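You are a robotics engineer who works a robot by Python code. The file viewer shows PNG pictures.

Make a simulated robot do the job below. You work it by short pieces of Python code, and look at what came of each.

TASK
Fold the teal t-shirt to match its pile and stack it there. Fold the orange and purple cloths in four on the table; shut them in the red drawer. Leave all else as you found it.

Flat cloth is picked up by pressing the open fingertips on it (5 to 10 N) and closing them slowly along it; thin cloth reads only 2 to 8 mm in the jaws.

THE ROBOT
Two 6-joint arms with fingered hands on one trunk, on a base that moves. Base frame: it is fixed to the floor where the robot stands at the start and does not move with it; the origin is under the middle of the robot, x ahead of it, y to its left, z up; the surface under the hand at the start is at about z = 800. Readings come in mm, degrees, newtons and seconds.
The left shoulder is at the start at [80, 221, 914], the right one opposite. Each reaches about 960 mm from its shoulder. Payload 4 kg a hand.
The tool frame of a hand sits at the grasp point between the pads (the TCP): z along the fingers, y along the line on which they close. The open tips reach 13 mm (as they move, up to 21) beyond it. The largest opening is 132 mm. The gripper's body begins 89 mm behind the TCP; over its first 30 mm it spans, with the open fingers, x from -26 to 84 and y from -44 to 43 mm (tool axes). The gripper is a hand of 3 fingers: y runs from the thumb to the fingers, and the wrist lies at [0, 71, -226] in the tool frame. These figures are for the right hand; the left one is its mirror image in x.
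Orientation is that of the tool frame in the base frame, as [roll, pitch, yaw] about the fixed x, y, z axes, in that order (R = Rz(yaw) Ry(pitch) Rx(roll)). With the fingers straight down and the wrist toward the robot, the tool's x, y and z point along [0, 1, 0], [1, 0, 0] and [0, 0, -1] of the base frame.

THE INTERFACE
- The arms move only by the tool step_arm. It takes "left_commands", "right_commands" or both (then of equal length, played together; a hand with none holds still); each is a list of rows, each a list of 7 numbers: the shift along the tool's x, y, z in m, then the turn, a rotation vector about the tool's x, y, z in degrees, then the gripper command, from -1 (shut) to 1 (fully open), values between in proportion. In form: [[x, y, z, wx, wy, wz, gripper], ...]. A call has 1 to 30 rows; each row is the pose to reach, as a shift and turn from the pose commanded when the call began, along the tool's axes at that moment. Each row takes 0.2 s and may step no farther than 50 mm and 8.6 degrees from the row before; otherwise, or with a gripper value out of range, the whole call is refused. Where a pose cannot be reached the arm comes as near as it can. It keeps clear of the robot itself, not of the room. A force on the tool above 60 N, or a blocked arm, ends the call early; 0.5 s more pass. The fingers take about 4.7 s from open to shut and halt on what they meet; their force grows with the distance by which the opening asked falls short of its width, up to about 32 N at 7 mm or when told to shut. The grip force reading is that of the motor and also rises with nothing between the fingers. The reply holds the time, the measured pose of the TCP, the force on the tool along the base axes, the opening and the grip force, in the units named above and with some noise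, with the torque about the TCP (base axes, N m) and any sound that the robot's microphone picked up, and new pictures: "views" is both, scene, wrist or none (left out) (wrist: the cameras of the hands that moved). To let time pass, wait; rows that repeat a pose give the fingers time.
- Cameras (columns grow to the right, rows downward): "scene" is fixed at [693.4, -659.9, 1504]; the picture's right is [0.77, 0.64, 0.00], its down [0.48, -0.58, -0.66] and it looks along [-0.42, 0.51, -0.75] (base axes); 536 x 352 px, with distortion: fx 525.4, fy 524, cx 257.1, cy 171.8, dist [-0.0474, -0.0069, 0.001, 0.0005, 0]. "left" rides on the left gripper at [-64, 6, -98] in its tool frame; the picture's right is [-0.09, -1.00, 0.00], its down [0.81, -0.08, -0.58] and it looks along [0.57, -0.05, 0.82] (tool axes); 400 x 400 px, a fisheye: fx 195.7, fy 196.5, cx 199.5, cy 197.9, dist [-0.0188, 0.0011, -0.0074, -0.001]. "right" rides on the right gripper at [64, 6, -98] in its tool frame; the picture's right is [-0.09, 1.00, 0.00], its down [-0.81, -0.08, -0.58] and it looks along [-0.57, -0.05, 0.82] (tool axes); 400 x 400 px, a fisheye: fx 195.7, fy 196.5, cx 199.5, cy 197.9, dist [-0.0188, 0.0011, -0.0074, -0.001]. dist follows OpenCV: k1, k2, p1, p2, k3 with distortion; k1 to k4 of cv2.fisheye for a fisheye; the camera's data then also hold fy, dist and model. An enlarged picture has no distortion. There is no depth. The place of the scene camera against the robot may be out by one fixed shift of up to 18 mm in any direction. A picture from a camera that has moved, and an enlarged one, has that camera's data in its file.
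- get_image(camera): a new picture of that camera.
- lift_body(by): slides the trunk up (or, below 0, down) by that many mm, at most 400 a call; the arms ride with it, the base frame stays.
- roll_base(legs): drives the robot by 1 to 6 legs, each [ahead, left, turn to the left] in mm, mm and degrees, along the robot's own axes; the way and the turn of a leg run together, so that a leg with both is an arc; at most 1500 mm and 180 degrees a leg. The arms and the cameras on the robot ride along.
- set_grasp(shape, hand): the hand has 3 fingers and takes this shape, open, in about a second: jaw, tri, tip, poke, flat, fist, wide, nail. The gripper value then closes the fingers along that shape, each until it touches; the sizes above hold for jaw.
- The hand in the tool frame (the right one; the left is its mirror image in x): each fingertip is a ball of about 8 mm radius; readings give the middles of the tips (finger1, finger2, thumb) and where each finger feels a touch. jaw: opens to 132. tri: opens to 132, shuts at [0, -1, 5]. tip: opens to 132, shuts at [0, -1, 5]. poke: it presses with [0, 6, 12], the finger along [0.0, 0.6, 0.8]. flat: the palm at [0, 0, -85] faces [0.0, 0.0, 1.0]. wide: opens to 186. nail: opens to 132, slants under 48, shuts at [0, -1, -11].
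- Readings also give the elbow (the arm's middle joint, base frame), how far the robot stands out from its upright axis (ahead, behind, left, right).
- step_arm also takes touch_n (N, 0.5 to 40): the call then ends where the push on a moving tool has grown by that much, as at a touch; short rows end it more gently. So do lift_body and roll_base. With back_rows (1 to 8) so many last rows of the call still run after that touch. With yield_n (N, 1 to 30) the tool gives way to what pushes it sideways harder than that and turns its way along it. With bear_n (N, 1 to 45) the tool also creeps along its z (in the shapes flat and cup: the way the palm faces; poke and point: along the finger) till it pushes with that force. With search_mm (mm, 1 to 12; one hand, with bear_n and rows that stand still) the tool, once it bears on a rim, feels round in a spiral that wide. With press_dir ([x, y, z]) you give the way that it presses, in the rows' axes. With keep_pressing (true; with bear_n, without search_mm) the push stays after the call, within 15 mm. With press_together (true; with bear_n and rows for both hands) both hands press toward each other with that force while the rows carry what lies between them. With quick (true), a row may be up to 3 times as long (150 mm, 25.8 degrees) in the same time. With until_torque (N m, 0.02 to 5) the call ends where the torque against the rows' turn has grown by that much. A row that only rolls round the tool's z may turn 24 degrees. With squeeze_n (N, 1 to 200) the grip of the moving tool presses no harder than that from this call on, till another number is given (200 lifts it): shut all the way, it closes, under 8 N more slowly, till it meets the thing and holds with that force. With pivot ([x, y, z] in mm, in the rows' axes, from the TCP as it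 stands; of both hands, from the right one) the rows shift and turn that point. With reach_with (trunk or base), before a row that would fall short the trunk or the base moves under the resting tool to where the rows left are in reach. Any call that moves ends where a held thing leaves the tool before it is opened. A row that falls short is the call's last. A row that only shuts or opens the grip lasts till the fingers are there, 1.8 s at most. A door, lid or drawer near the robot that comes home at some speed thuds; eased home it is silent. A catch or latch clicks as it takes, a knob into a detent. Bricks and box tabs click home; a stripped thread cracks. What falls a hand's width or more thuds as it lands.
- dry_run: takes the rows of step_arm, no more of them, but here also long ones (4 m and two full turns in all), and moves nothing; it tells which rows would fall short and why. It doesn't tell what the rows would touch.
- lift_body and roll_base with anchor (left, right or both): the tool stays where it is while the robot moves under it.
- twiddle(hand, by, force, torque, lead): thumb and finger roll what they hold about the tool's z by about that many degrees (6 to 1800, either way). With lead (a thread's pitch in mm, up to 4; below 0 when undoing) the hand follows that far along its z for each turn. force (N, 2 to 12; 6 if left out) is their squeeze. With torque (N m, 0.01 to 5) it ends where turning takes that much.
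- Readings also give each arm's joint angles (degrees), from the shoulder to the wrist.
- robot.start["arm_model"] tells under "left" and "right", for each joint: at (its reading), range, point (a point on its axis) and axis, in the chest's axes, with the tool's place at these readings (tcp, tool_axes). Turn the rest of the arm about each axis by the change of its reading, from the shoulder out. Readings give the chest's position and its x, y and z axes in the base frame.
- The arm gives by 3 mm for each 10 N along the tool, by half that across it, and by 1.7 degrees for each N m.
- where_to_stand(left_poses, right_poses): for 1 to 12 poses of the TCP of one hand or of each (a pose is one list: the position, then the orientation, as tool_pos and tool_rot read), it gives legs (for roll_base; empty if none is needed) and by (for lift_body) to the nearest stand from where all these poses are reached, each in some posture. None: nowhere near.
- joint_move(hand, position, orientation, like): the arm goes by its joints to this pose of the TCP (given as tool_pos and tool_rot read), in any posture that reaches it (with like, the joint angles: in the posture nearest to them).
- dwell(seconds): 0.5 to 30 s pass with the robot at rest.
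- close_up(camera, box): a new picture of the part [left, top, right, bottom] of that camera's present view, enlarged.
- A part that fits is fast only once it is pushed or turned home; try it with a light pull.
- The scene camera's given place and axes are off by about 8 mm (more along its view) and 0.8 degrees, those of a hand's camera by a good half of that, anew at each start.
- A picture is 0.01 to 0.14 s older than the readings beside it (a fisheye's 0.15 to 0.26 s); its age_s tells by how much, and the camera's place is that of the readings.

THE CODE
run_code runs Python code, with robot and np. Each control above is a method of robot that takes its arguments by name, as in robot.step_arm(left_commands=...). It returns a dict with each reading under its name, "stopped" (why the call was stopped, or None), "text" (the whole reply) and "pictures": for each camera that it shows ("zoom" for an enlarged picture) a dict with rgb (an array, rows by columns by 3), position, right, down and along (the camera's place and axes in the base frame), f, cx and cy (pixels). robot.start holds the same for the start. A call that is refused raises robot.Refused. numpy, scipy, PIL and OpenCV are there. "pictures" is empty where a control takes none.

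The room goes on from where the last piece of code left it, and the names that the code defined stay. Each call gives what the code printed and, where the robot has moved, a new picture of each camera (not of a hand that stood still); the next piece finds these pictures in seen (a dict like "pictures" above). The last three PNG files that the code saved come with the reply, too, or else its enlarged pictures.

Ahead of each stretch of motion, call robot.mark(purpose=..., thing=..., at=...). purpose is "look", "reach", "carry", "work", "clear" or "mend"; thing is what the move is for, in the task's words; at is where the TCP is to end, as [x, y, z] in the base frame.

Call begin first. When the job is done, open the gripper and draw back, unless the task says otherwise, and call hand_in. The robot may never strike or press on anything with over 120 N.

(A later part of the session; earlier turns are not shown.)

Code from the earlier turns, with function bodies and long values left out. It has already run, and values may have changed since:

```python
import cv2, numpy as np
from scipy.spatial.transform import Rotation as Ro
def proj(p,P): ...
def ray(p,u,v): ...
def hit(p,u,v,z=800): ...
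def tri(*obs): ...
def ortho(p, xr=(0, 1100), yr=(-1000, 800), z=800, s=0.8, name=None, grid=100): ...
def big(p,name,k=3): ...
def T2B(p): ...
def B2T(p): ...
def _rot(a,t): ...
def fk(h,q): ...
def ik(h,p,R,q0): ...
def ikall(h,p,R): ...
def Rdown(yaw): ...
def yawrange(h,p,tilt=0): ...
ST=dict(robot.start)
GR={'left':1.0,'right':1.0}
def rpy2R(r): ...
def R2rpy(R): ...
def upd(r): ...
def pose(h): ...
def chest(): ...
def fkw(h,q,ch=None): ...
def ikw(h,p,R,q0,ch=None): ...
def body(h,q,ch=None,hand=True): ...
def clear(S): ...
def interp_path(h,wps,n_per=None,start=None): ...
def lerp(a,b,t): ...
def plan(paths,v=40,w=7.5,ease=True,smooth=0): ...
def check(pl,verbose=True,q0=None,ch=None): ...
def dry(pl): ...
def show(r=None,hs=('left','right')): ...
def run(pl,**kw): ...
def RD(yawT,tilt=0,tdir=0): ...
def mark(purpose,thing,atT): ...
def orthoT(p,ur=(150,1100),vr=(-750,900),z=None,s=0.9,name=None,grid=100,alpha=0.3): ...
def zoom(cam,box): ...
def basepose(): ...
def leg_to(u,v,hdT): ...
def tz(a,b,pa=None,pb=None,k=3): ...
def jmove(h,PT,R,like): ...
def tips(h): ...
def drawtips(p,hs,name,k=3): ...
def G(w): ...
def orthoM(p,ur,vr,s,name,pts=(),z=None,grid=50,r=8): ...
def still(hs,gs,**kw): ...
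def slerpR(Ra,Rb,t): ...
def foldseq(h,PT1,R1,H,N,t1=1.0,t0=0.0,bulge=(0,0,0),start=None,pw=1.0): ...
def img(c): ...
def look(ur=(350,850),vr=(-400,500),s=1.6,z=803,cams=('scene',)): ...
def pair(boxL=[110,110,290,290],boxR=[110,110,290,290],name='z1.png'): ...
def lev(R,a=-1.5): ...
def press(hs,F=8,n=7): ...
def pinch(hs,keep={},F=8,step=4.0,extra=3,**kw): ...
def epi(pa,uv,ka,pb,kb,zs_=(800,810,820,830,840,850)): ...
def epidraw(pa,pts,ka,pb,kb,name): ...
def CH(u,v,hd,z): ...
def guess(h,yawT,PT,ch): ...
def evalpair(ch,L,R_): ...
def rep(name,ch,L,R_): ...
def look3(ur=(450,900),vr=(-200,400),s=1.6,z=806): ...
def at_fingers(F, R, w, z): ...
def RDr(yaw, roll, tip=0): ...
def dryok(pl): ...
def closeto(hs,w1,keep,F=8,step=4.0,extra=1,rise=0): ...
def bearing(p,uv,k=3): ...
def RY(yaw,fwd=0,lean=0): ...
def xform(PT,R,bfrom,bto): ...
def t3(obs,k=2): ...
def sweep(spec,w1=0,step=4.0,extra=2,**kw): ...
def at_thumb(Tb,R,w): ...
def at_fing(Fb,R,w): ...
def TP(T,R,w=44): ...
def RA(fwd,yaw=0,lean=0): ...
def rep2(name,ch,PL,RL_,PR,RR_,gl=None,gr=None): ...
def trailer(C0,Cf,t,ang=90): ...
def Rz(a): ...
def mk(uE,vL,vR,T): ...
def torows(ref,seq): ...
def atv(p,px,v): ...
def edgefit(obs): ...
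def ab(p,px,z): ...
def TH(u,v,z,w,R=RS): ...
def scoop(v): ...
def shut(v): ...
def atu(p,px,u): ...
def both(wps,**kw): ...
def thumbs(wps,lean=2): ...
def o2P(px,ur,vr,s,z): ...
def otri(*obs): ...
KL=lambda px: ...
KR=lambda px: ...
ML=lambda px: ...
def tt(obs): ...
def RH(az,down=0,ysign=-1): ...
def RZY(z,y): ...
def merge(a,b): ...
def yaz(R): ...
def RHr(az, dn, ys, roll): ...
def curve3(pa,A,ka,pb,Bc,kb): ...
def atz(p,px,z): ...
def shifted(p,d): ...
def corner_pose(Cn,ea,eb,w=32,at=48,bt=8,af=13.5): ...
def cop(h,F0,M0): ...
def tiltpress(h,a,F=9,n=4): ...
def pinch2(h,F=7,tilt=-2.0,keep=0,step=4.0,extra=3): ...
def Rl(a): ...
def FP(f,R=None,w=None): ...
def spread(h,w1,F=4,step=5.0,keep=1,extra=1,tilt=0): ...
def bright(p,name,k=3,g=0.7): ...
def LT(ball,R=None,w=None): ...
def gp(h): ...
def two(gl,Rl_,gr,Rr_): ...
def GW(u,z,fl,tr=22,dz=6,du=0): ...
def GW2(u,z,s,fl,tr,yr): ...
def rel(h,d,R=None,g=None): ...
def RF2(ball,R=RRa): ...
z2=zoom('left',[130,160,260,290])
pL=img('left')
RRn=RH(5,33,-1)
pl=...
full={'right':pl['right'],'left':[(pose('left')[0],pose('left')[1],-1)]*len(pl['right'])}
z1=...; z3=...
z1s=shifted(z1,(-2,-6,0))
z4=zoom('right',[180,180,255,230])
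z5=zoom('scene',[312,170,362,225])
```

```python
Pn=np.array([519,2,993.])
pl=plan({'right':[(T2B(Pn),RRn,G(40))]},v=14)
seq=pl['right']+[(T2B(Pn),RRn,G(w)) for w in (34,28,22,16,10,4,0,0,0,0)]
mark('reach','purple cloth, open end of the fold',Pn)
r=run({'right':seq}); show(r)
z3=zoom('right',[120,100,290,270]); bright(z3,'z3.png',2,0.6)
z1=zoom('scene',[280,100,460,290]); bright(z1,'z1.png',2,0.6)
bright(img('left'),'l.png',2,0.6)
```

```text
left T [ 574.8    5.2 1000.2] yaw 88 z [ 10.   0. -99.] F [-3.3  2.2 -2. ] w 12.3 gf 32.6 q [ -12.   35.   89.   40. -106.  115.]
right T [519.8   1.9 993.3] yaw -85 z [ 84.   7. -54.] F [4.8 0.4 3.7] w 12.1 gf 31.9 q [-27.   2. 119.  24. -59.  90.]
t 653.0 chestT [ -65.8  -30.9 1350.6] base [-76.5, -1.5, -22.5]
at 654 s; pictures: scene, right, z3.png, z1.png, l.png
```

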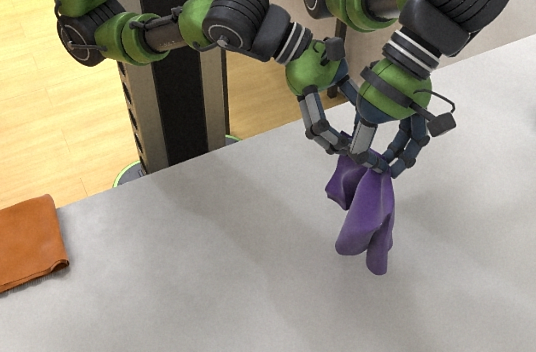

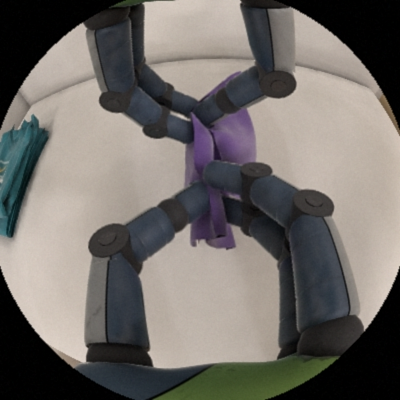

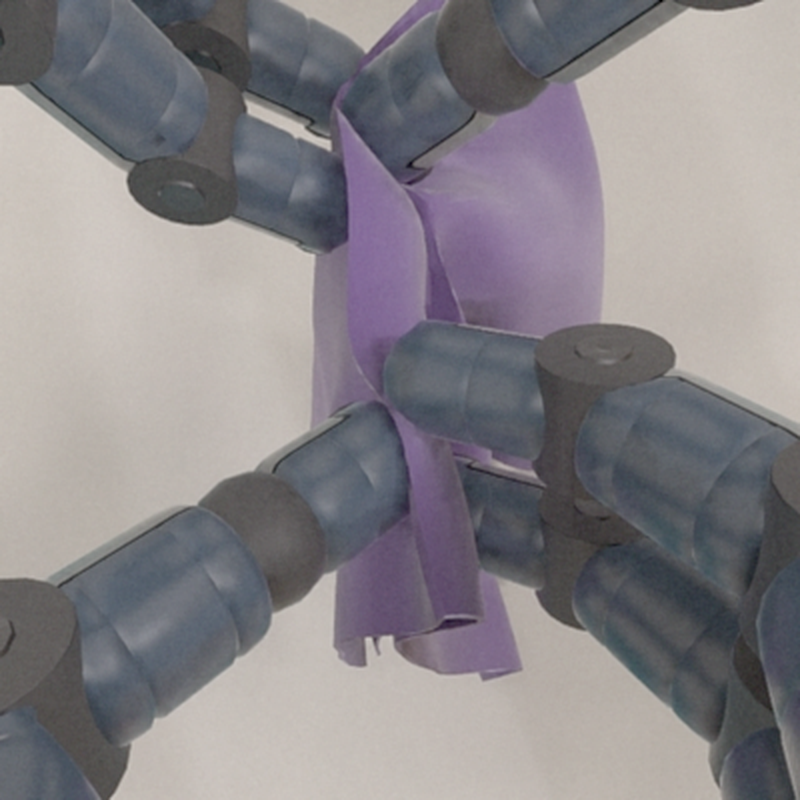

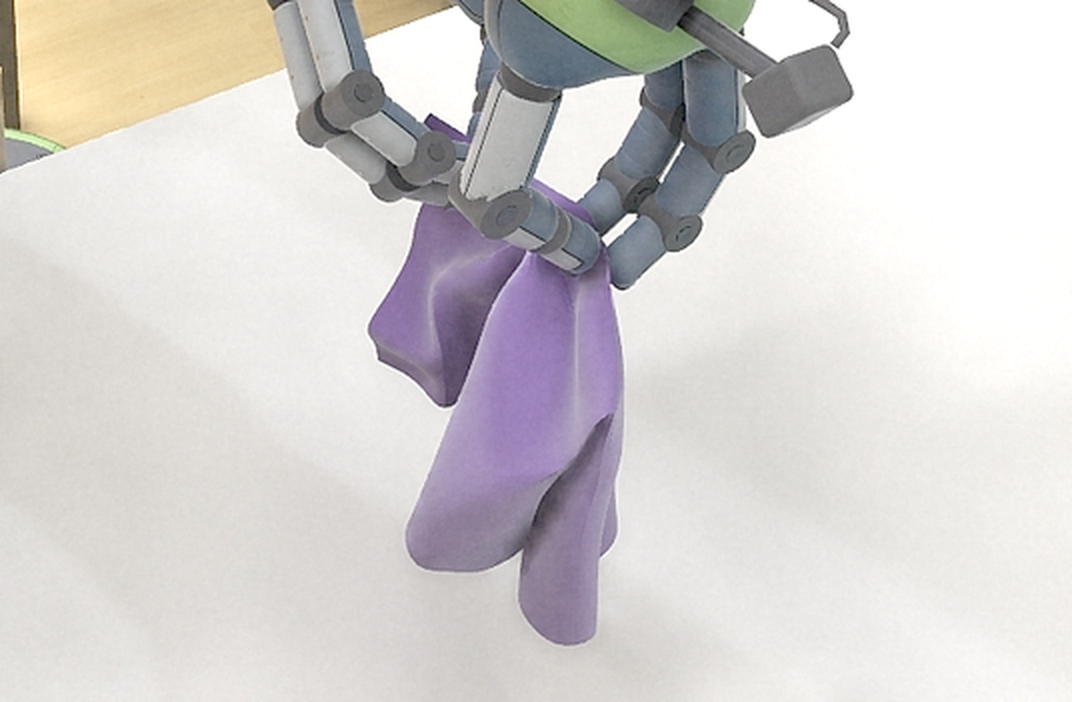

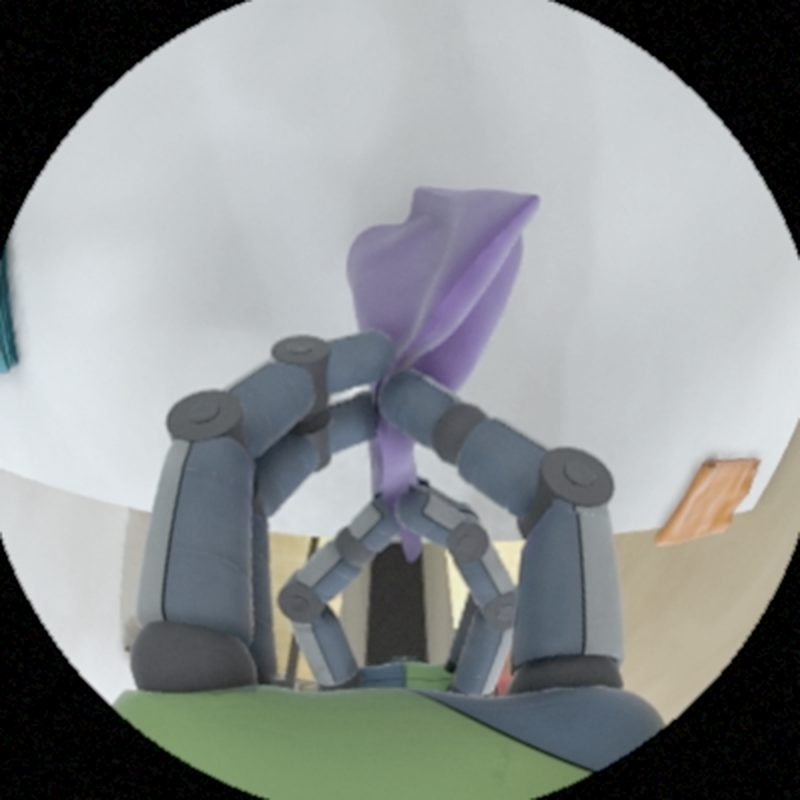

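```python
def RI(h,inw,pitch):
    """hand on a sheet whose top edge runs along v: tool z in the sheet, 'inw' deg inward of the sheet's down direction; sheet pitched 'pitch' deg forward from hanging"""
    s=-1 if h=='left' else 1; a=np.radians(inw); p=np.radians(pitch)
    dn=np.array([np.sin(p),0,-np.cos(p)]); y=np.array([np.cos(p),0,np.sin(p)])
    return RZY(dn*np.cos(a)+np.array([0,s,0])*np.sin(a),y)
qR=np.array(ST['right_joint angles']); qL=[0,-10,0,110,60,-90,-40]
ch=chest()
for nm,PL,RL_,PR,RR_ in (('grab',(545,10,975),RH(-80,8,1),(535,-70,1060),RI('right',55,20)),('grab2',(545,10,975),RH(-70,8,1),(535,-70,1060),RI('right',55,30)),('pre',(520,90,985),RH(-70,8,1),(535,-70,1060),RI('right',55,30)),
      ('hang',(535,25,1020),RI('left',48,30),(535,-75,1020),RI('right',50,30)),('hang2',(535,25,1020),RI('left',45,40),(535,-75,1020),RI('right',45,40))):
    rep2(nm,ch,PL,RL_,PR,RR_,qL,qR)
for cz in (1350,1280):
  ch=CH(-140,-300,0,cz)
  for nm,u,z,pt in (('hang',470,990,35),('mid',350,900,50),('end',245,815,70),('end2',245,815,55)):
    rep2(f'{nm} {cz}',ch,(u,-255,z),RI('left',42,pt),(u,-360,z),RI('right',42,pt),qL,[0,-10,0,110,60,-90,40])
```

```text
grab err 37 77 aa 12 tab 135 wL 525 wR 345 wB 457 qL [   4.   24.   69.   85. -115.    5.] qR [   0.   20.  100.   65. -115.   12.]
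grab2 err 5 61 aa 0 tab 133 wL 514 wR 345 wB 464 qL [   5.   22.   72.   85. -115.    7.] qR [   0.   19.  103.   58. -115.    2.]
pre err 37 61 aa 44 tab 122 wL 451 wR 345 wB 512 qL [  14.   15.   83.   88. -115.   11.] qR [   0.   19.  103.   58. -115.    2.]
hang err 57 54 aa 7 tab 160 wL 563 wR 347 wB 514 qL [  -0.   17.  102.   50. -115.   -0.] qR [  -0.   18.  101.   51. -115.   -0.]
hang2 err 36 34 aa 33 tab 161 wL 565 wR 351 wB 534 qL [  -1.   16.  107.   42. -115.   -5.] qR [  -2.   16.  107.   42. -115.   -4.]
hang 1350 err 35 38 aa 38 tab 177 wL 840 wR 79 wB 589 qL [  -3.   18.  101.   40. -115.   -2.] qR [  -1.   17.  102.   40. -115.   -4.]
mid 1350 err 0 0 aa 70 tab 109 wL 832 wR 76 wB 727 qL [  -4.   -6.  117.   32. -105.  -16.] qR [  -2.   -6.  117.   32. -106.  -18.]
end 1350 err 0 0 aa 70 tab 65 wL 809 wR 67 wB 852 qL [ -8. -31. 115.  31. -63. -37.] qR [ -3. -31. 116.  33. -65. -42.]
end2 1350 err 0 0 aa 70 tab 66 wL 817 wR 70 wB 841 qL [ -7. -26. 118.  30. -82. -27.] qR [ -3. -26. 118.  31. -84. -30.]
hang 1280 err 58 61 aa 15 tab 127 wL 840 wR 79 wB 605 qL [  -3.   19.  108.   45. -115.    5.] qR [  -1.   18.  109.   45. -115.    3.]
mid 1280 err 0 3 aa 68 tab 107 wL 834 wR 77 wB 728 qL [  -4.   -2.  126.   34. -115.   -9.] qR [  -2.   -3.  126.   35. -115.  -11.]
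end 1280 err 0 0 aa 70 tab 65 wL 808 wR 67 wB 852 qL [ -8. -32. 128.  29. -72. -31.] qR [ -3. -33. 128.  31. -75. -36.]
end2 1280 err 0 0 aa 70 tab 66 wL 817 wR 70 wB 841 qL [ -7. -26. 129.  30. -93. -21.] qR [ -3. -26. 129.  31. -95. -24.]
at 654 s; pictures: none, as the robot has not moved
```

```python
for cz in (1440,1505):
  ch=CH(-65,-31,0,cz)
  for nm,PL,RL_,PR,RR_ in (('grab',(455,10,975),RH(-70,8,1),(435,-70,1060),RI('right',52,40)),('grab2',(455,10,975),RH(-60,8,1),(435,-70,1060),RI('right',52,50)),('pre',(425,90,985),RH(-60,8,1),(435,-70,1060),RI('right',52,50)),
      ('hang',(445,25,1010),RI('left',45,35),(445,-75,1010),RI('right',45,35)),('hang2',(445,25,1010),RI('left',45,45),(445,-75,1010),RI('right',45,45))):
    rep2(f'{nm} {cz}',ch,PL,RL_,PR,RR_,qL,qR)
  ch=CH(-140,-300,0,cz)
  for nm,u,z,pt in (('hang',470,990,40),('mid',350,900,50),('end',245,815,70),('end2',245,815,55)):
    rep2(f'{nm} {cz}',ch,(u,-255,z),RI('left',42,pt),(u,-360,z),RI('right',42,pt),qL,[0,-10,0,110,60,-90,40])
```

```text
grab 1440 err 5 24 aa 10 tab 141 wL 515 wR 346 wB 554 qL [   7.    9.   76.   81. -115.   -4.] qR [  -1.    1.  117.   46. -115.  -10.]
grab2 1440 err 0 2 aa 13 tab 141 wL 518 wR 345 wB 590 qL [   7.    3.   83.   82. -107.   -1.] qR [  -1.    1.  119.   42. -115.  -17.]
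pre 1440 err 14 2 aa 78 tab 150 wL 448 wR 345 wB 622 qL [  19.   -2.   90.   82. -115.   -0.] qR [  -1.    1.  119.   42. -115.  -17.]
hang 1440 err 21 18 aa 46 tab 218 wL 564 wR 347 wB 600 qL [  -1.    2.  111.   40. -115.   -9.] qR [  -3.    2.  111.   40. -115.   -7.]
hang2 1440 err 0 0 aa 64 tab 222 wL 564 wR 347 wB 612 qL [  -1.    1.  114.   36. -114.  -15.] qR [  -3.    1.  114.   36. -113.  -14.]
hang 1440 err 0 0 aa 70 tab 211 wL 840 wR 79 wB 578 qL [  -3.   16.   92.   34. -111.  -13.] qR [  -1.   16.   92.   34. -112.  -14.]
mid 1440 err 0 0 aa 70 tab 109 wL 831 wR 76 wB 727 qL [ -4.  -8. 104.  31. -92. -24.] qR [ -2.  -8. 104.  31. -93. -26.]
end 1440 err 0 0 aa 70 tab 65 wL 813 wR 68 wB 852 qL [ -8. -27.  97.  36. -51. -46.] qR [ -3. -27.  97.  38. -54. -51.]
end2 1440 err 0 0 aa 70 tab 66 wL 819 wR 71 wB 841 qL [ -7. -23. 101.  32. -70. -34.] qR [ -3. -24. 101.  32. -72. -38.]
grab 1505 err 0 2 aa 28 tab 141 wL 512 wR 345 wB 549 qL [   7.   13.   59.   74. -114.  -18.] qR [  -1.    2.  108.   42. -115.  -17.]
grab2 1505 err 0 0 aa 15 tab 141 wL 518 wR 345 wB 590 qL [   7.    6.   68.   79. -105.  -13.] qR [  -1.   -2.  111.   39. -107.  -25.]
pre 1505 err 7 0 aa 85 tab 151 wL 443 wR 345 wB 620 qL [  19.    2.   74.   76. -115.  -13.] qR [  -1.   -2.  111.   39. -107.  -25.]
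hang 1505 err 0 0 aa 64 tab 232 wL 564 wR 347 wB 583 qL [  -1.    3.  101.   36. -114.  -15.] qR [  -2.    3.  101.   37. -113.  -14.]
hang2 1505 err 0 0 aa 64 tab 222 wL 564 wR 346 wB 612 qL [  -1.   -2.  105.   34. -105.  -22.] qR [  -3.   -2.  105.   34. -104.  -20.]
hang 1505 err 0 0 aa 70 tab 211 wL 839 wR 79 wB 578 qL [  -3.   15.   83.   32. -103.  -19.] qR [  -1.   15.   83.   32. -104.  -20.]
mid 1505 err 0 0 aa 70 tab 109 wL 832 wR 76 wB 727 qL [ -4.  -7.  92.  31. -82. -30.] qR [ -2.  -7.  92.  31. -84. -32.]
end 1505 err 0 0 aa 70 tab 65 wL 818 wR 70 wB 852 qL [ -8. -22.  81.  43. -43. -55.] qR [ -3. -22.  82.  44. -46. -60.]
end2 1505 err 0 0 aa 70 tab 66 wL 822 wR 72 wB 841 qL [ -7. -19.  86.  35. -61. -41.] qR [ -3. -19.  86.  35. -63. -44.]
at 654 s; pictures: none, as the robot has not moved
```

```python
mark('work','purple cloth, second fold',(520,2,1143))
r=upd(robot.lift_body(by=150)); show(r)
pL_,RL_=pose('left'); pR_,RR_=pose('right')
RRi=RI('right',52,42); RLf=RH(-58,10,1)
r=run({'left':[(pL_,RL_,G(w)) for w in (16,22,28,34,40,44)]})
pl=plan({'left':[(pL_+T2B((8,10,12)),None,None),(T2B((560,100,1120)),slerpR(RL_,RLf,0.35),None),(T2B((490,120,1050)),slerpR(RL_,RLf,0.75),None),(T2B((445,95,1000)),RLf,None)],
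         'right':[(pR_+T2B((-15,-5,-8)),None,None),(T2B((475,-35,1105)),slerpR(RR_,RRi,0.35),None),(T2B((455,-60,1075)),slerpR(RR_,RRi,0.75),None),(T2B((445,-70,1060)),RRi,None)]},v=24,w=6,smooth=1)
check(pl); print(dryok(pl))
z1=zoom('scene',[280,20,480,250]); bright(z1,'z1.png',2,0.6)
```

```text
left T [ 573.8    5.  1148.8] yaw 88 z [ 10.   0. -99.] F [-3.7  1.9 -1.8] w 12.3 gf 31.6 q [ -12.   35.   89.   40. -106.  115.]
right T [ 518.6    2.  1142. ] yaw -85 z [ 84.   7. -54.] F [5.  0.5 3. ] w 12.1 gf 32.0 q [-27.   2. 119.  24. -59.  90.]
t 656.4 chestT [ -66.   -30.8 1500.1] base [-76.5, -1.5, -22.5]
left rows 18 ikerr 2.0 jump 9 clear {'table': 171, 'wallL': 434, 'wallR': 627, 'wallB': 401} 
   qmin [ -11.    4.   77.   40. -115.   -7.] qmax [  19.   36.  102.   78. -104.  115.] end [  19.    4.   77.   77. -115.   -7.]
right rows 18 ikerr 0.0 jump 9 clear {'table': 267, 'wallL': 782, 'wallR': 344, 'wallB': 574} 
   qmin [ -27.   -7.  107.   24. -115.  -18.] qmax [ -0.   3. 121.  52. -58.  89.] end [  -0.    3.  107.   42. -115.  -18.]
   arm-arm 30
True
at 660 s; pictures: scene, right, left, z1.png
```

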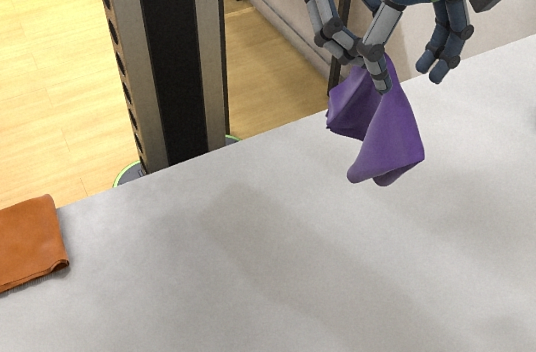

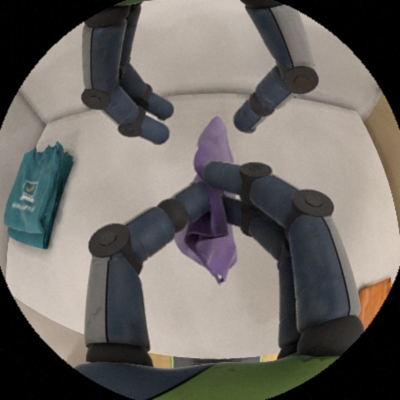

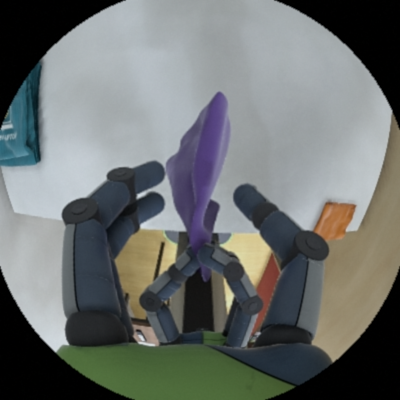

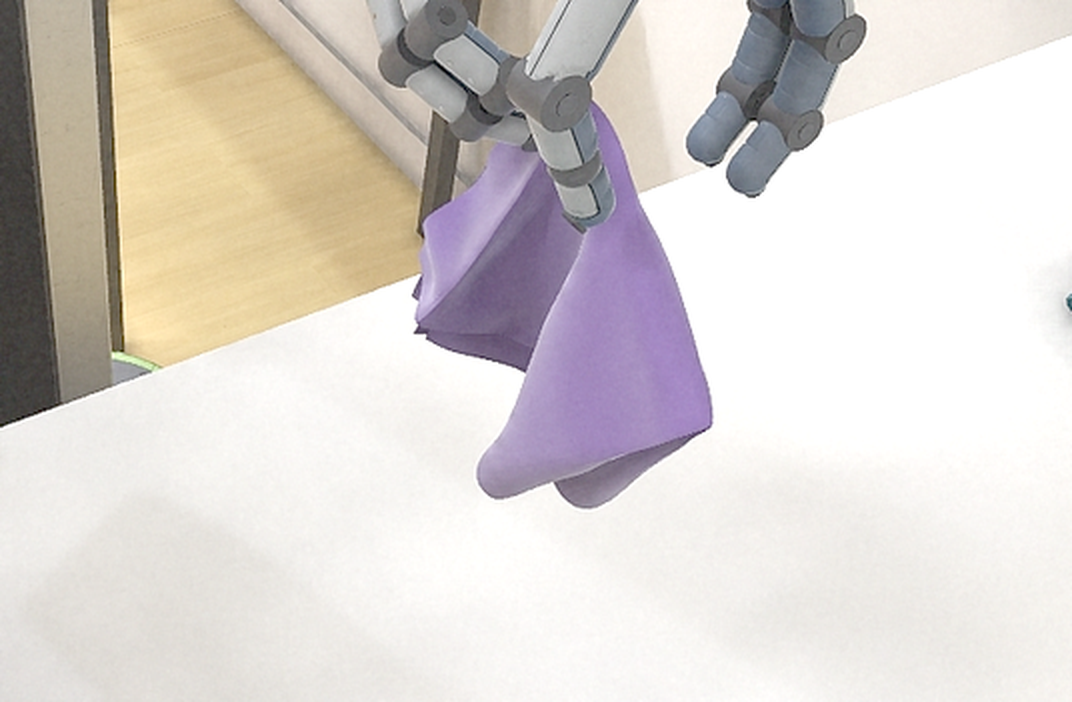

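```python
z1s=shifted(z1,(-2,-6,0)); z2=zoom('left',[140,75,270,205]); bright(z2,'z2.png',2,0.6); z3=zoom('right',[150,100,290,300]); bright(z3,'z3.png',2,0.6)
pL=img('left'); pr=img('right')
print('F',tt([(z1s,(711,425),2),(pL,(220,93),1)]),tt([(z1s,(711,425),2),(pr,(218,117),1)]))
print(pose('right')[0], gp('right'))
```

```text
F (array([ 635.,   -7., 1088.]), array([1.6, 1.6])) (array([ 637.,  -10., 1089.]), array([2.6, 2.6]))
[ 478.3 -201.  1142.7] [ 518.9    1.8 1135.5]
at 660 s; pictures: z2.png, z3.png
```

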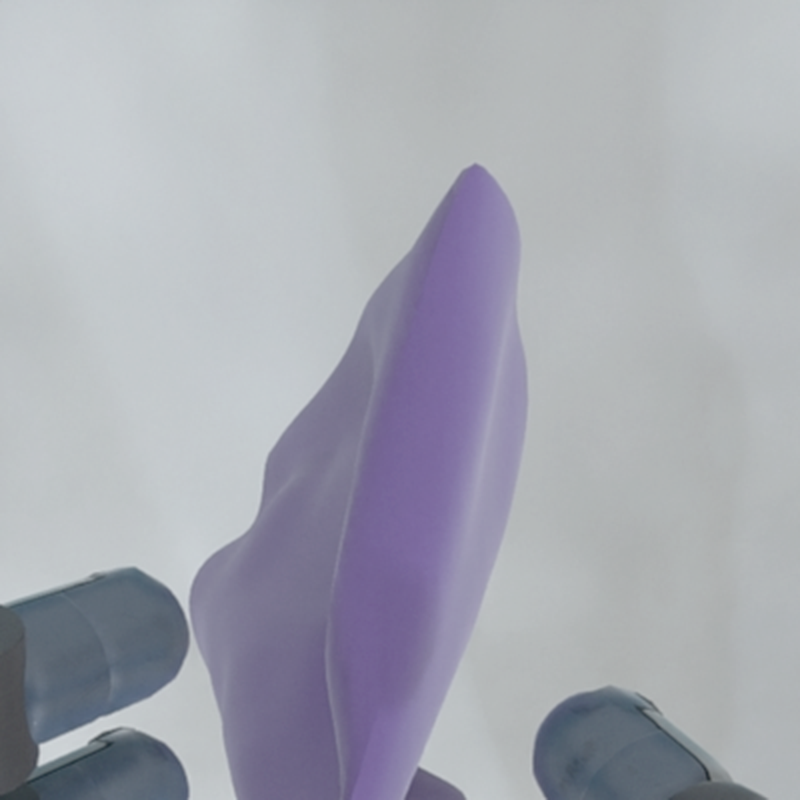

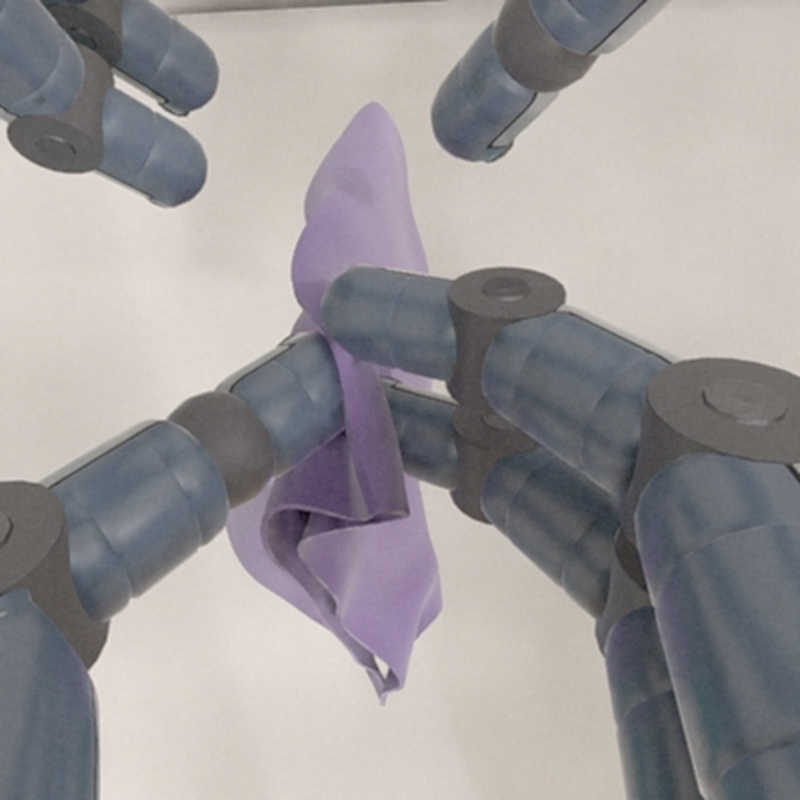

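```python
ch=chest()
for uu,vv in ((430,-60),(390,-80),(430,-110)):
  for aR,aL,roll in ((75,-70,0),(85,-75,0),(80,-75,-20),(85,-80,-25)):
    PR=np.array([uu,vv,1050.]); a=np.radians(aR-10); PL=PR+[100*np.cos(a),100*np.sin(a),-48]
    rep2(f'{uu},{vv} {aR} {aL} {roll}',ch,PL,RHr(aL,8,1,roll),PR,RHr(aR,30,-1,roll),qL,[0,0,0,105,50,-100,0])
```

```text
430,-60 75 -70 0 err 7 26 aa 32 tab 168 wL 495 wR 341 wB 539 qL [   9.   14.   64.   77. -115.  -12.] qR [   1.    4.   96.   70. -115.   19.]
430,-60 85 -75 0 err 27 55 aa 18 tab 165 wL 498 wR 346 wB 552 qL [   9.   11.   67.   76. -115.  -13.] qR [  -0.    5.   94.   68. -115.   14.]
430,-60 80 -75 -20 err 11 45 aa 31 tab 164 wL 497 wR 347 wB 532 qL [   8.   14.   67.   64. -115.  -32.] qR [  -1.    4.   98.   56. -115.   -5.]
430,-60 85 -80 -25 err 21 56 aa 32 tab 159 wL 499 wR 347 wB 529 qL [   8.   14.   67.   59. -115.  -40.] qR [  -1.    5.   96.   52. -115.  -15.]
390,-80 75 -70 0 err 3 37 aa 26 tab 168 wL 513 wR 327 wB 575 qL [   7.    7.   73.   78. -115.   -9.] qR [   4.   -3.  104.   70. -115.   19.]
390,-80 85 -75 0 err 22 65 aa 12 tab 167 wL 516 wR 338 wB 589 qL [   7.    5.   76.   77. -115.  -10.] qR [   2.   -2.  102.   68. -115.   14.]
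390,-80 80 -75 -20 err 8 54 aa 24 tab 166 wL 516 wR 341 wB 570 qL [   7.    7.   77.   65. -115.  -29.] qR [   2.   -4.  106.   56. -115.   -6.]
390,-80 85 -80 -25 err 19 64 aa 24 tab 161 wL 519 wR 345 wB 570 qL [   6.    7.   77.   61. -115.  -36.] qR [   1.   -3.  105.   51. -115.  -16.]
430,-110 75 -70 0 err 0 47 aa 19 tab 168 wL 542 wR 302 wB 532 qL [   3.   14.   64.   78. -111.  -11.] qR [   7.    2.   98.   69. -115.   16.]
430,-110 85 -75 0 err 5 76 aa 1 tab 168 wL 538 wR 312 wB 533 qL [   3.   14.   64.   77. -115.  -12.] qR [   6.    3.   96.   67. -115.   10.]
430,-110 80 -75 -20 err 0 63 aa 17 tab 169 wL 543 wR 313 wB 523 qL [   3.   14.   67.   65. -113.  -29.] qR [   5.    2.   99.   54. -115.  -10.]
430,-110 85 -80 -25 err 2 73 aa 22 tab 168 wL 543 wR 316 wB 515 qL [   3.   15.   66.   61. -115.  -36.] qR [   5.    3.   98.   50. -115.  -21.]
at 660 s; pictures: none, as the robot has not moved
```

```python
RLt=RD(85,12,175); Pf=np.array([609,-4,1087.])
pl=plan({'left':[(T2B((612,-2,1135)),slerpR(pose('left')[1],RLt,0.7),G(44)),(T2B(Pf),RLt,G(42))]},v=16,w=6,smooth=1)
full={'left':pl['left'],'right':[(pose('right')[0],pose('right')[1],-1)]*len(pl['left'])}
check(full)
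if dryok(pl):
    mark('reach','purple cloth, closed end of the fold',Pf)
    r=run(pl); show(r,('left',)); print(B2T(tips('left')))
    z2=zoom('left',[130,110,280,260]); bright(z2,'z2.png',2,0.6)
    z1=zoom('scene',[310,50,480,210]); bright(z1,'z1.png',2,0.6)
```

```text
left rows 7 ikerr 0.0 jump 11 clear {'table': 348, 'wallL': 591, 'wallR': 608, 'wallB': 332} 
   qmin [ -12.   38.   45.   40. -106.  108.] qmax [ -11.   52.   83.   42. -101.  115.] end [ -11.   52.   45.   42. -101.  108.]
right rows 7 ikerr 0.0 jump 0 clear {'table': 309, 'wallL': 778, 'wallR': 368, 'wallB': 565} 
   qmin [-27.   2. 119.  24. -59.  90.] qmax [-27.   2. 119.  24. -59.  90.] end [-27.   2. 119.  24. -59.  90.]
   arm-arm 22
left T [ 609.1   -4.  1087.2] yaw 85 z [-21.   2. -98.] F [-1.7  2.1 -0.8] w 41.8 gf 0.1 q [ -11.   51.   47.   42. -102.  108.]
t 661.9 chestT [ -64.8  -30.9 1499.9] base [-76.5, -1.5, -22.5]
[[ 622.7   24.6 1079. ]
 [ 599.    25.8 1084.7]
 [ 604.8  -35.3 1083.1]]
at 662 s; pictures: scene, left, z2.png, z1.png
```

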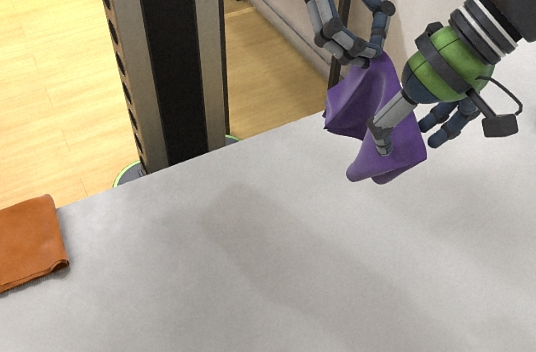

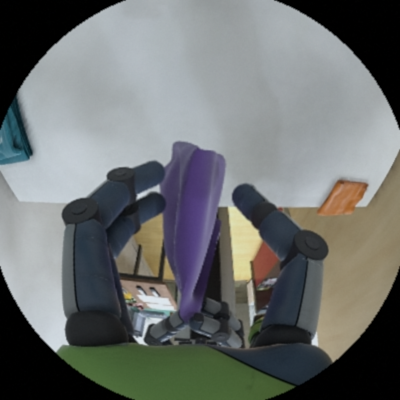

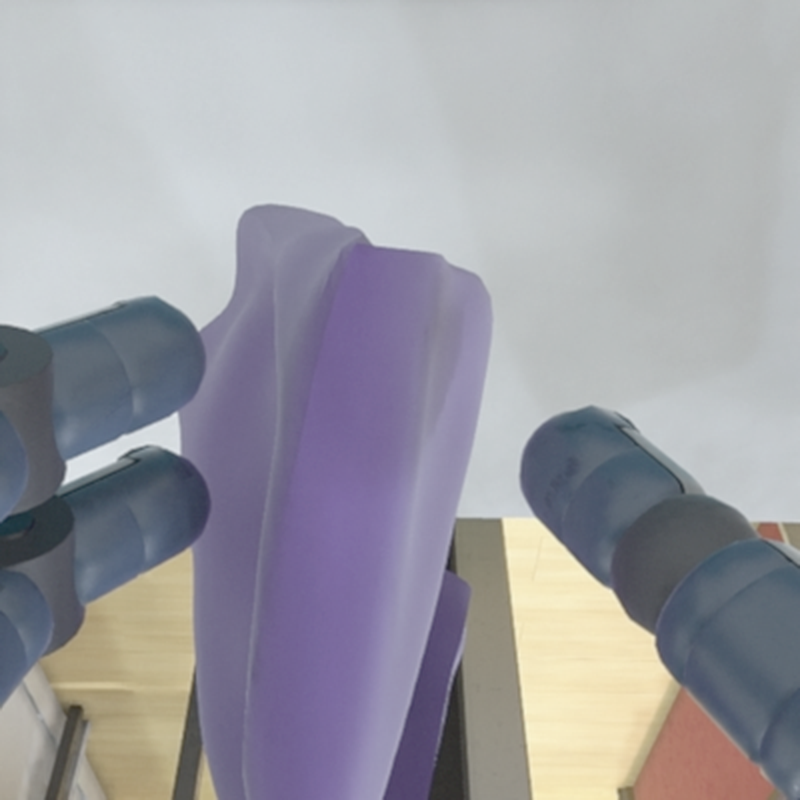

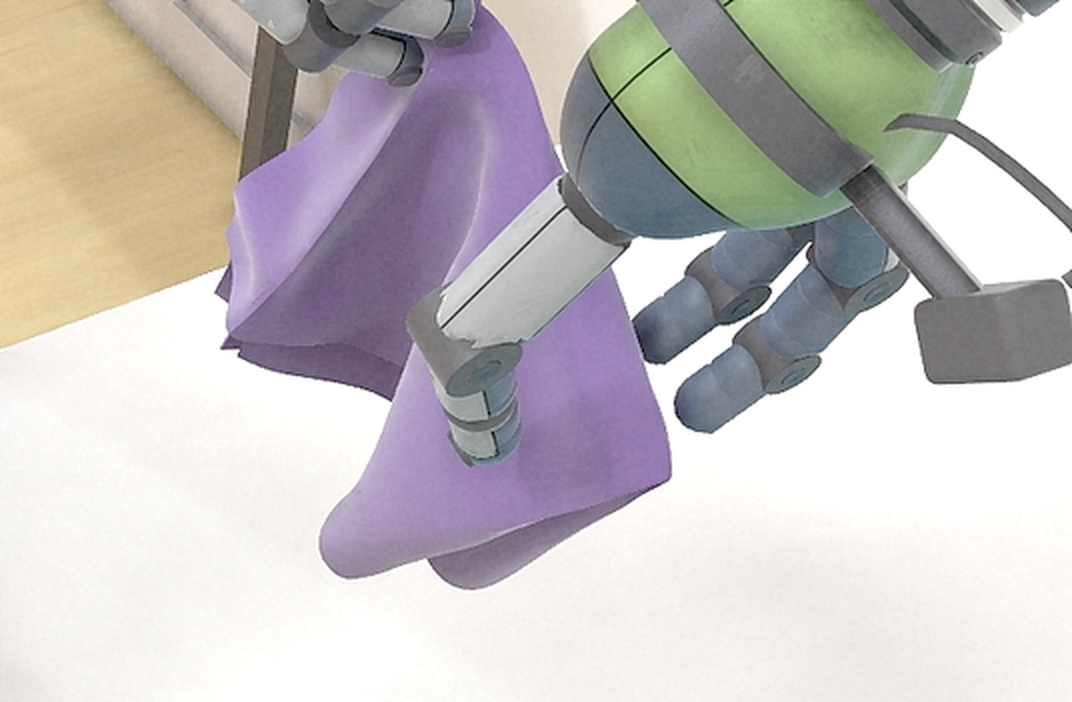

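```python
show(); print(GR)
z2=zoom('left',[130,110,280,260]); bright(z2,'z2.png',2,0.6)
z1=zoom('scene',[310,50,480,210]); bright(z1,'z1.png',2,0.6)
print('F',tt([(shifted(z1,(-2,-6,0)),(670,480),2),(z2,(400,250),2)]))
```

```text
left T [ 609.1   -4.  1087.2] yaw 85 z [-21.   2. -98.] F [-1.7  2.1 -0.8] w 41.8 gf 0.1 q [ -11.   51.   47.   42. -102.  108.]
right T [ 518.8    1.9 1142.8] yaw -85 z [ 84.   7. -54.] F [3.3 0.2 2.5] w 12.1 gf 32.2 q [-27.   2. 119.  24. -59.  90.]
t 661.9 chestT [ -64.8  -30.9 1499.9] base [-76.5, -1.5, -22.5]
{'left': -0.36363636363636365, 'right': -1.0}
F (array([ 640.,   -7., 1092.]), array([0.1, 0.1]))
at 662 s; pictures: z2.png, z1.png
```

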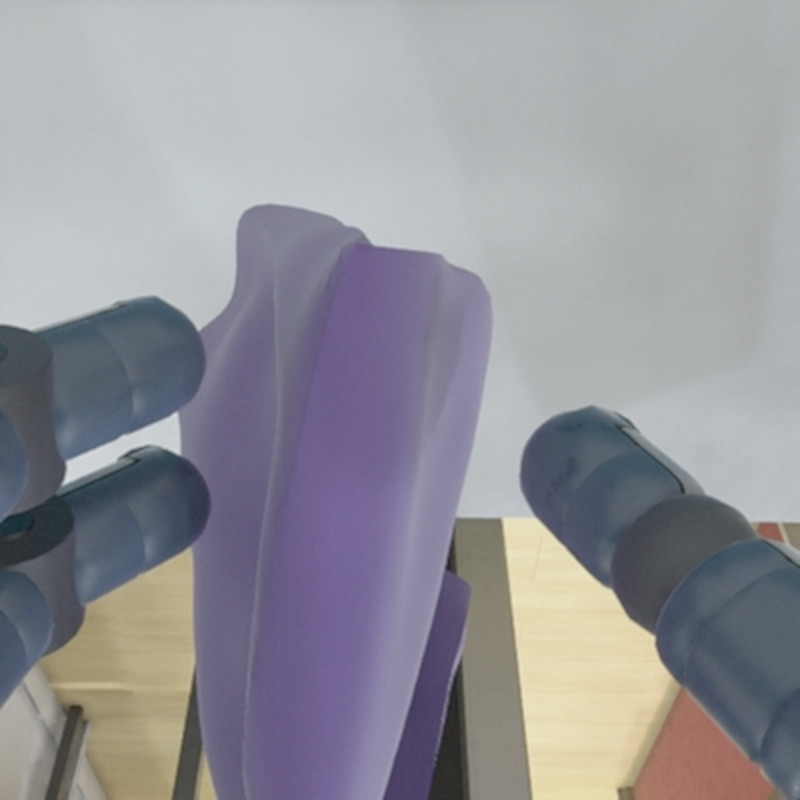

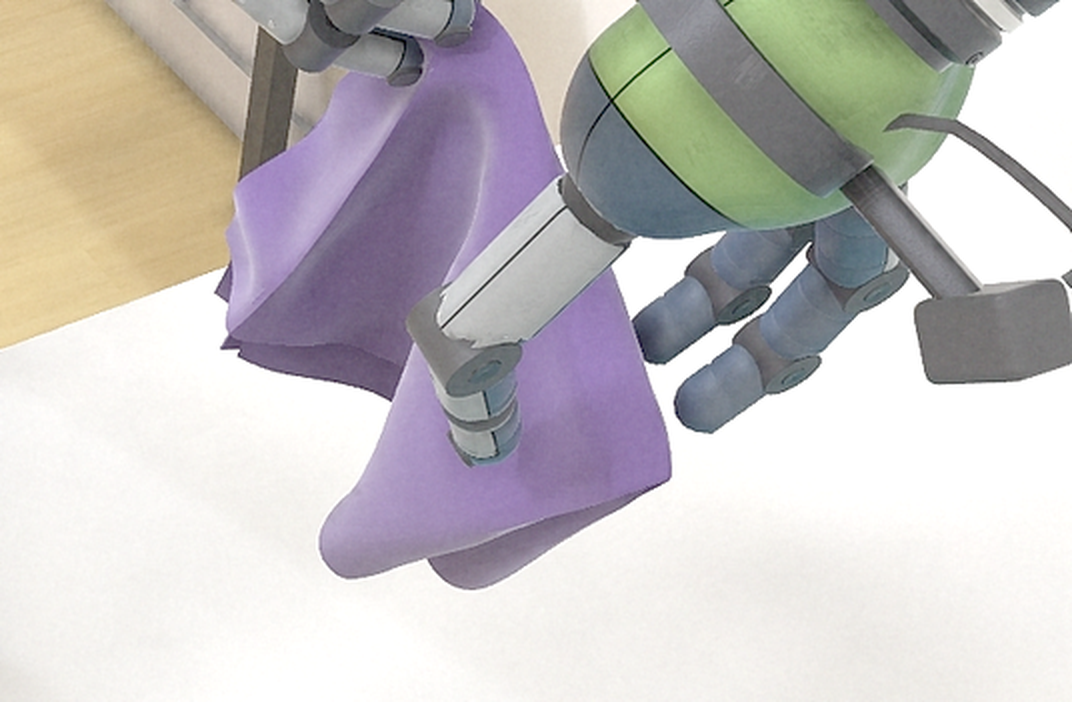

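```python
Pf=np.array([612,-3,1089.])
mark('work','purple cloth, second fold',Pf)
r=run({'left':[(T2B(Pf),RLt,G(w)) for w in (36,30,24,18,12,6,0,0,0,0)]}); show(r,('left',))
offR=np.array([0,0,4.]); offL=np.array([0,0,4.])
def gp(h):
    p,R=pose(h); return B2T(p+R@np.array([0,0,4.]))
print(gp('left'),gp('right'),np.linalg.norm(gp('left')-gp('right')))
def RzT(a): return Ro.from_euler('z',a,degrees=True).as_matrix()
def cfgU(c,hd,lean=0,L=103,tl=19,dn=33,dz=-2):
    """fold along heading hd, centre c; lean>0: wrists toward heading hd+90"""
    e=np.array([np.cos(np.radians(hd)),np.sin(np.radians(hd)),0]); Q=Ro.from_rotvec(-T2B(e)*np.radians(lean)).as_matrix()
    return two(np.array(c)+e*L/2+[0,0,dz],Q@RD(hd+88,tl,hd),np.array(c)-e*L/2,Q@RH(hd+3,dn,-1))
qR=np.array(ST['right_joint angles']); qL=np.array(ST['left_joint angles']); ch=chest()
for hd in (25,35):
    d=np.array([np.cos(np.radians(hd+90)),np.sin(np.radians(hd+90)),0]); c1=np.array([480,-40,0])+80*d
    for nm,s,z,ln in (('start',-215,985,0),('mid',-100,925,12),('end',0,822,25)):
        a,b=cfgU(c1+s*d+[0,0,z],hd,ln); rep2(f'{hd} {nm}',ch,B2T(a[0]),a[1],B2T(b[0]),b[1],qL,qR)
print(B2T(b[1][:,2]),B2T(a[1][:,2]))
```

```text
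left T [ 612.    -3.4 1089. ] yaw 85 z [-20.   2. -98.] F [-2.4  2.6 -1.3] w 12.3 gf 32.0 q [ -11.   52.   46.   42. -101.  108.]
t 665.5 chestT [ -64.9  -30.9 1499.9] base [-76.5, -1.5, -22.5]
[ 611.2   -3.4 1085.1] [ 522.3    2.1 1140.5] 104.90657560099308
25 start err 0 0 aa 37 tab 205 wL 604 wR 262 wB 427 qL [-32.  30.  68.  11. -56. 135.] qR [ 14.  -5.  99.  65. -89.  28.]
25 mid err 0 0 aa 37 tab 144 wL 587 wR 337 wB 486 qL [-21.   9.  85.  31. -48. 117.] qR [ -9. -14. 100.  54. -62.  27.]
25 end err 0 0 aa 37 tab 38 wL 565 wR 328 wB 539 qL [ -4.  -0.  73.  74. -44.  69.] qR [-36. -10.  80.  39. -30.  39.]
35 start err 0 0 aa 37 tab 205 wL 604 wR 245 wB 413 qL [-31.  31.  65.   4. -54. 146.] qR [ 15.   4.  89.  66. -98.  22.]
35 mid err 0 0 aa 37 tab 144 wL 587 wR 344 wB 494 qL [-23.   7.  87.  19. -43. 132.] qR [ -2. -10.  96.  57. -76.  18.]
35 end err 0 0 aa 37 tab 38 wL 563 wR 326 wB 567 qL [ -9.  -5.  78.  73. -30.  76.] qR [-27. -12.  81.  50. -42.  17.]
[ 0.8  0.3 -0.5] [ 0.5 -0.1 -0.9]
at 665 s; pictures: scene, left
```

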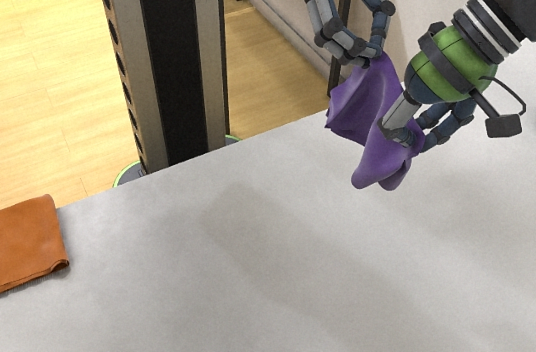

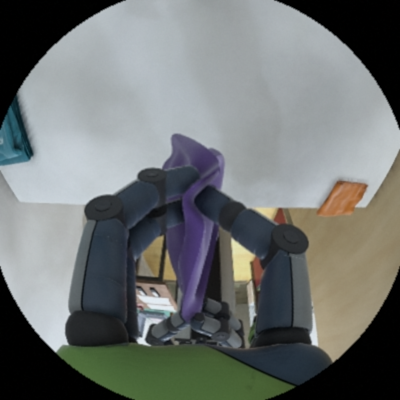

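```python
hd=35; dd=np.array([np.cos(np.radians(hd+90)),np.sin(np.radians(hd+90)),0]); c1=np.array([480,-40,0])+80*dd
def move2(a,b,n=8,dip=0):
    gl0,gr0=gp('left'),gp('right'); RL0,RR0=pose('left')[1],pose('right')[1]
    gl1=B2T(a[0]+a[1]@offL); gr1=B2T(b[0]+b[1]@offR)
    m0,m1=(gl0+gr0)/2,(gl1+gr1)/2; d0,d1=gl0-gr0,gl1-gr1; L0,L1=np.linalg.norm(d0),np.linalg.norm(d1); WL=[];WR=[]
    for t in np.linspace(0,1,n+1)[1:]:
        d=d0/L0*(1-t)+d1/L1*t; d/=np.linalg.norm(d); L=L0+(L1-L0)*t-dip*np.sin(np.pi*t); m=m0+(m1-m0)*t
        x,y=two(m+d*L/2,slerpR(RL0,a[1],t),m-d*L/2,slerpR(RR0,b[1],t)); WL.append(x); WR.append(y)
    return {'left':WL,'right':WR}
a,b=cfgU(c1-205*dd+[0,0,990],hd,0)
pl=plan(move2(a,b),v=22,w=5); check(pl)
if dryok(pl):
    mark('work','purple cloth, second fold',B2T(a[0]))
    r=run(pl); show(r); print(np.linalg.norm(gp('left')-gp('right')))
    big(img('scene'),'s.png',2); bright(img('left'),'l.png',2,0.6); bright(img('right'),'r.png',2,0.6)
```

```text
left rows 12 ikerr 0.0 jump 6 clear {'table': 259, 'wallL': 593, 'wallR': 478, 'wallB': 337} 
   qmin [-31.  30.  47.   4. -99. 109.] qmax [-12.  51.  70.  41. -56. 146.] end [-31.  30.  69.   4. -56. 146.]
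right rows 12 ikerr 0.0 jump 8 clear {'table': 210, 'wallL': 789, 'wallR': 253, 'wallB': 563} 
   qmin [-25.  -4.  92.  27. -98.  24.] qmax [ 14.   3. 119.  66. -59.  86.] end [ 14.   3.  92.  66. -98.  24.]
   arm-arm 34
left T [ 591.9 -113.7  991.7] yaw 123 z [ 26.  19. -95.] F [-1.8  1.1  0.7] w 12.1 gf 32.1 q [-31.  29.  70.   3. -56. 146.]
right T [ 507.5 -174.2  992.1] yaw -52 z [ 66.  52. -54.] F [3.8 0.6 2.2] w 11.9 gf 31.4 q [ 14.   2.  92.  66. -98.  24.]
t 668.4 chestT [ -65.4  -32.1 1499.9] base [-76.5, -1.5, -22.5]
101.80593880834006
at 669 s; pictures: scene, right, left, s.png, l.png, r.png
```

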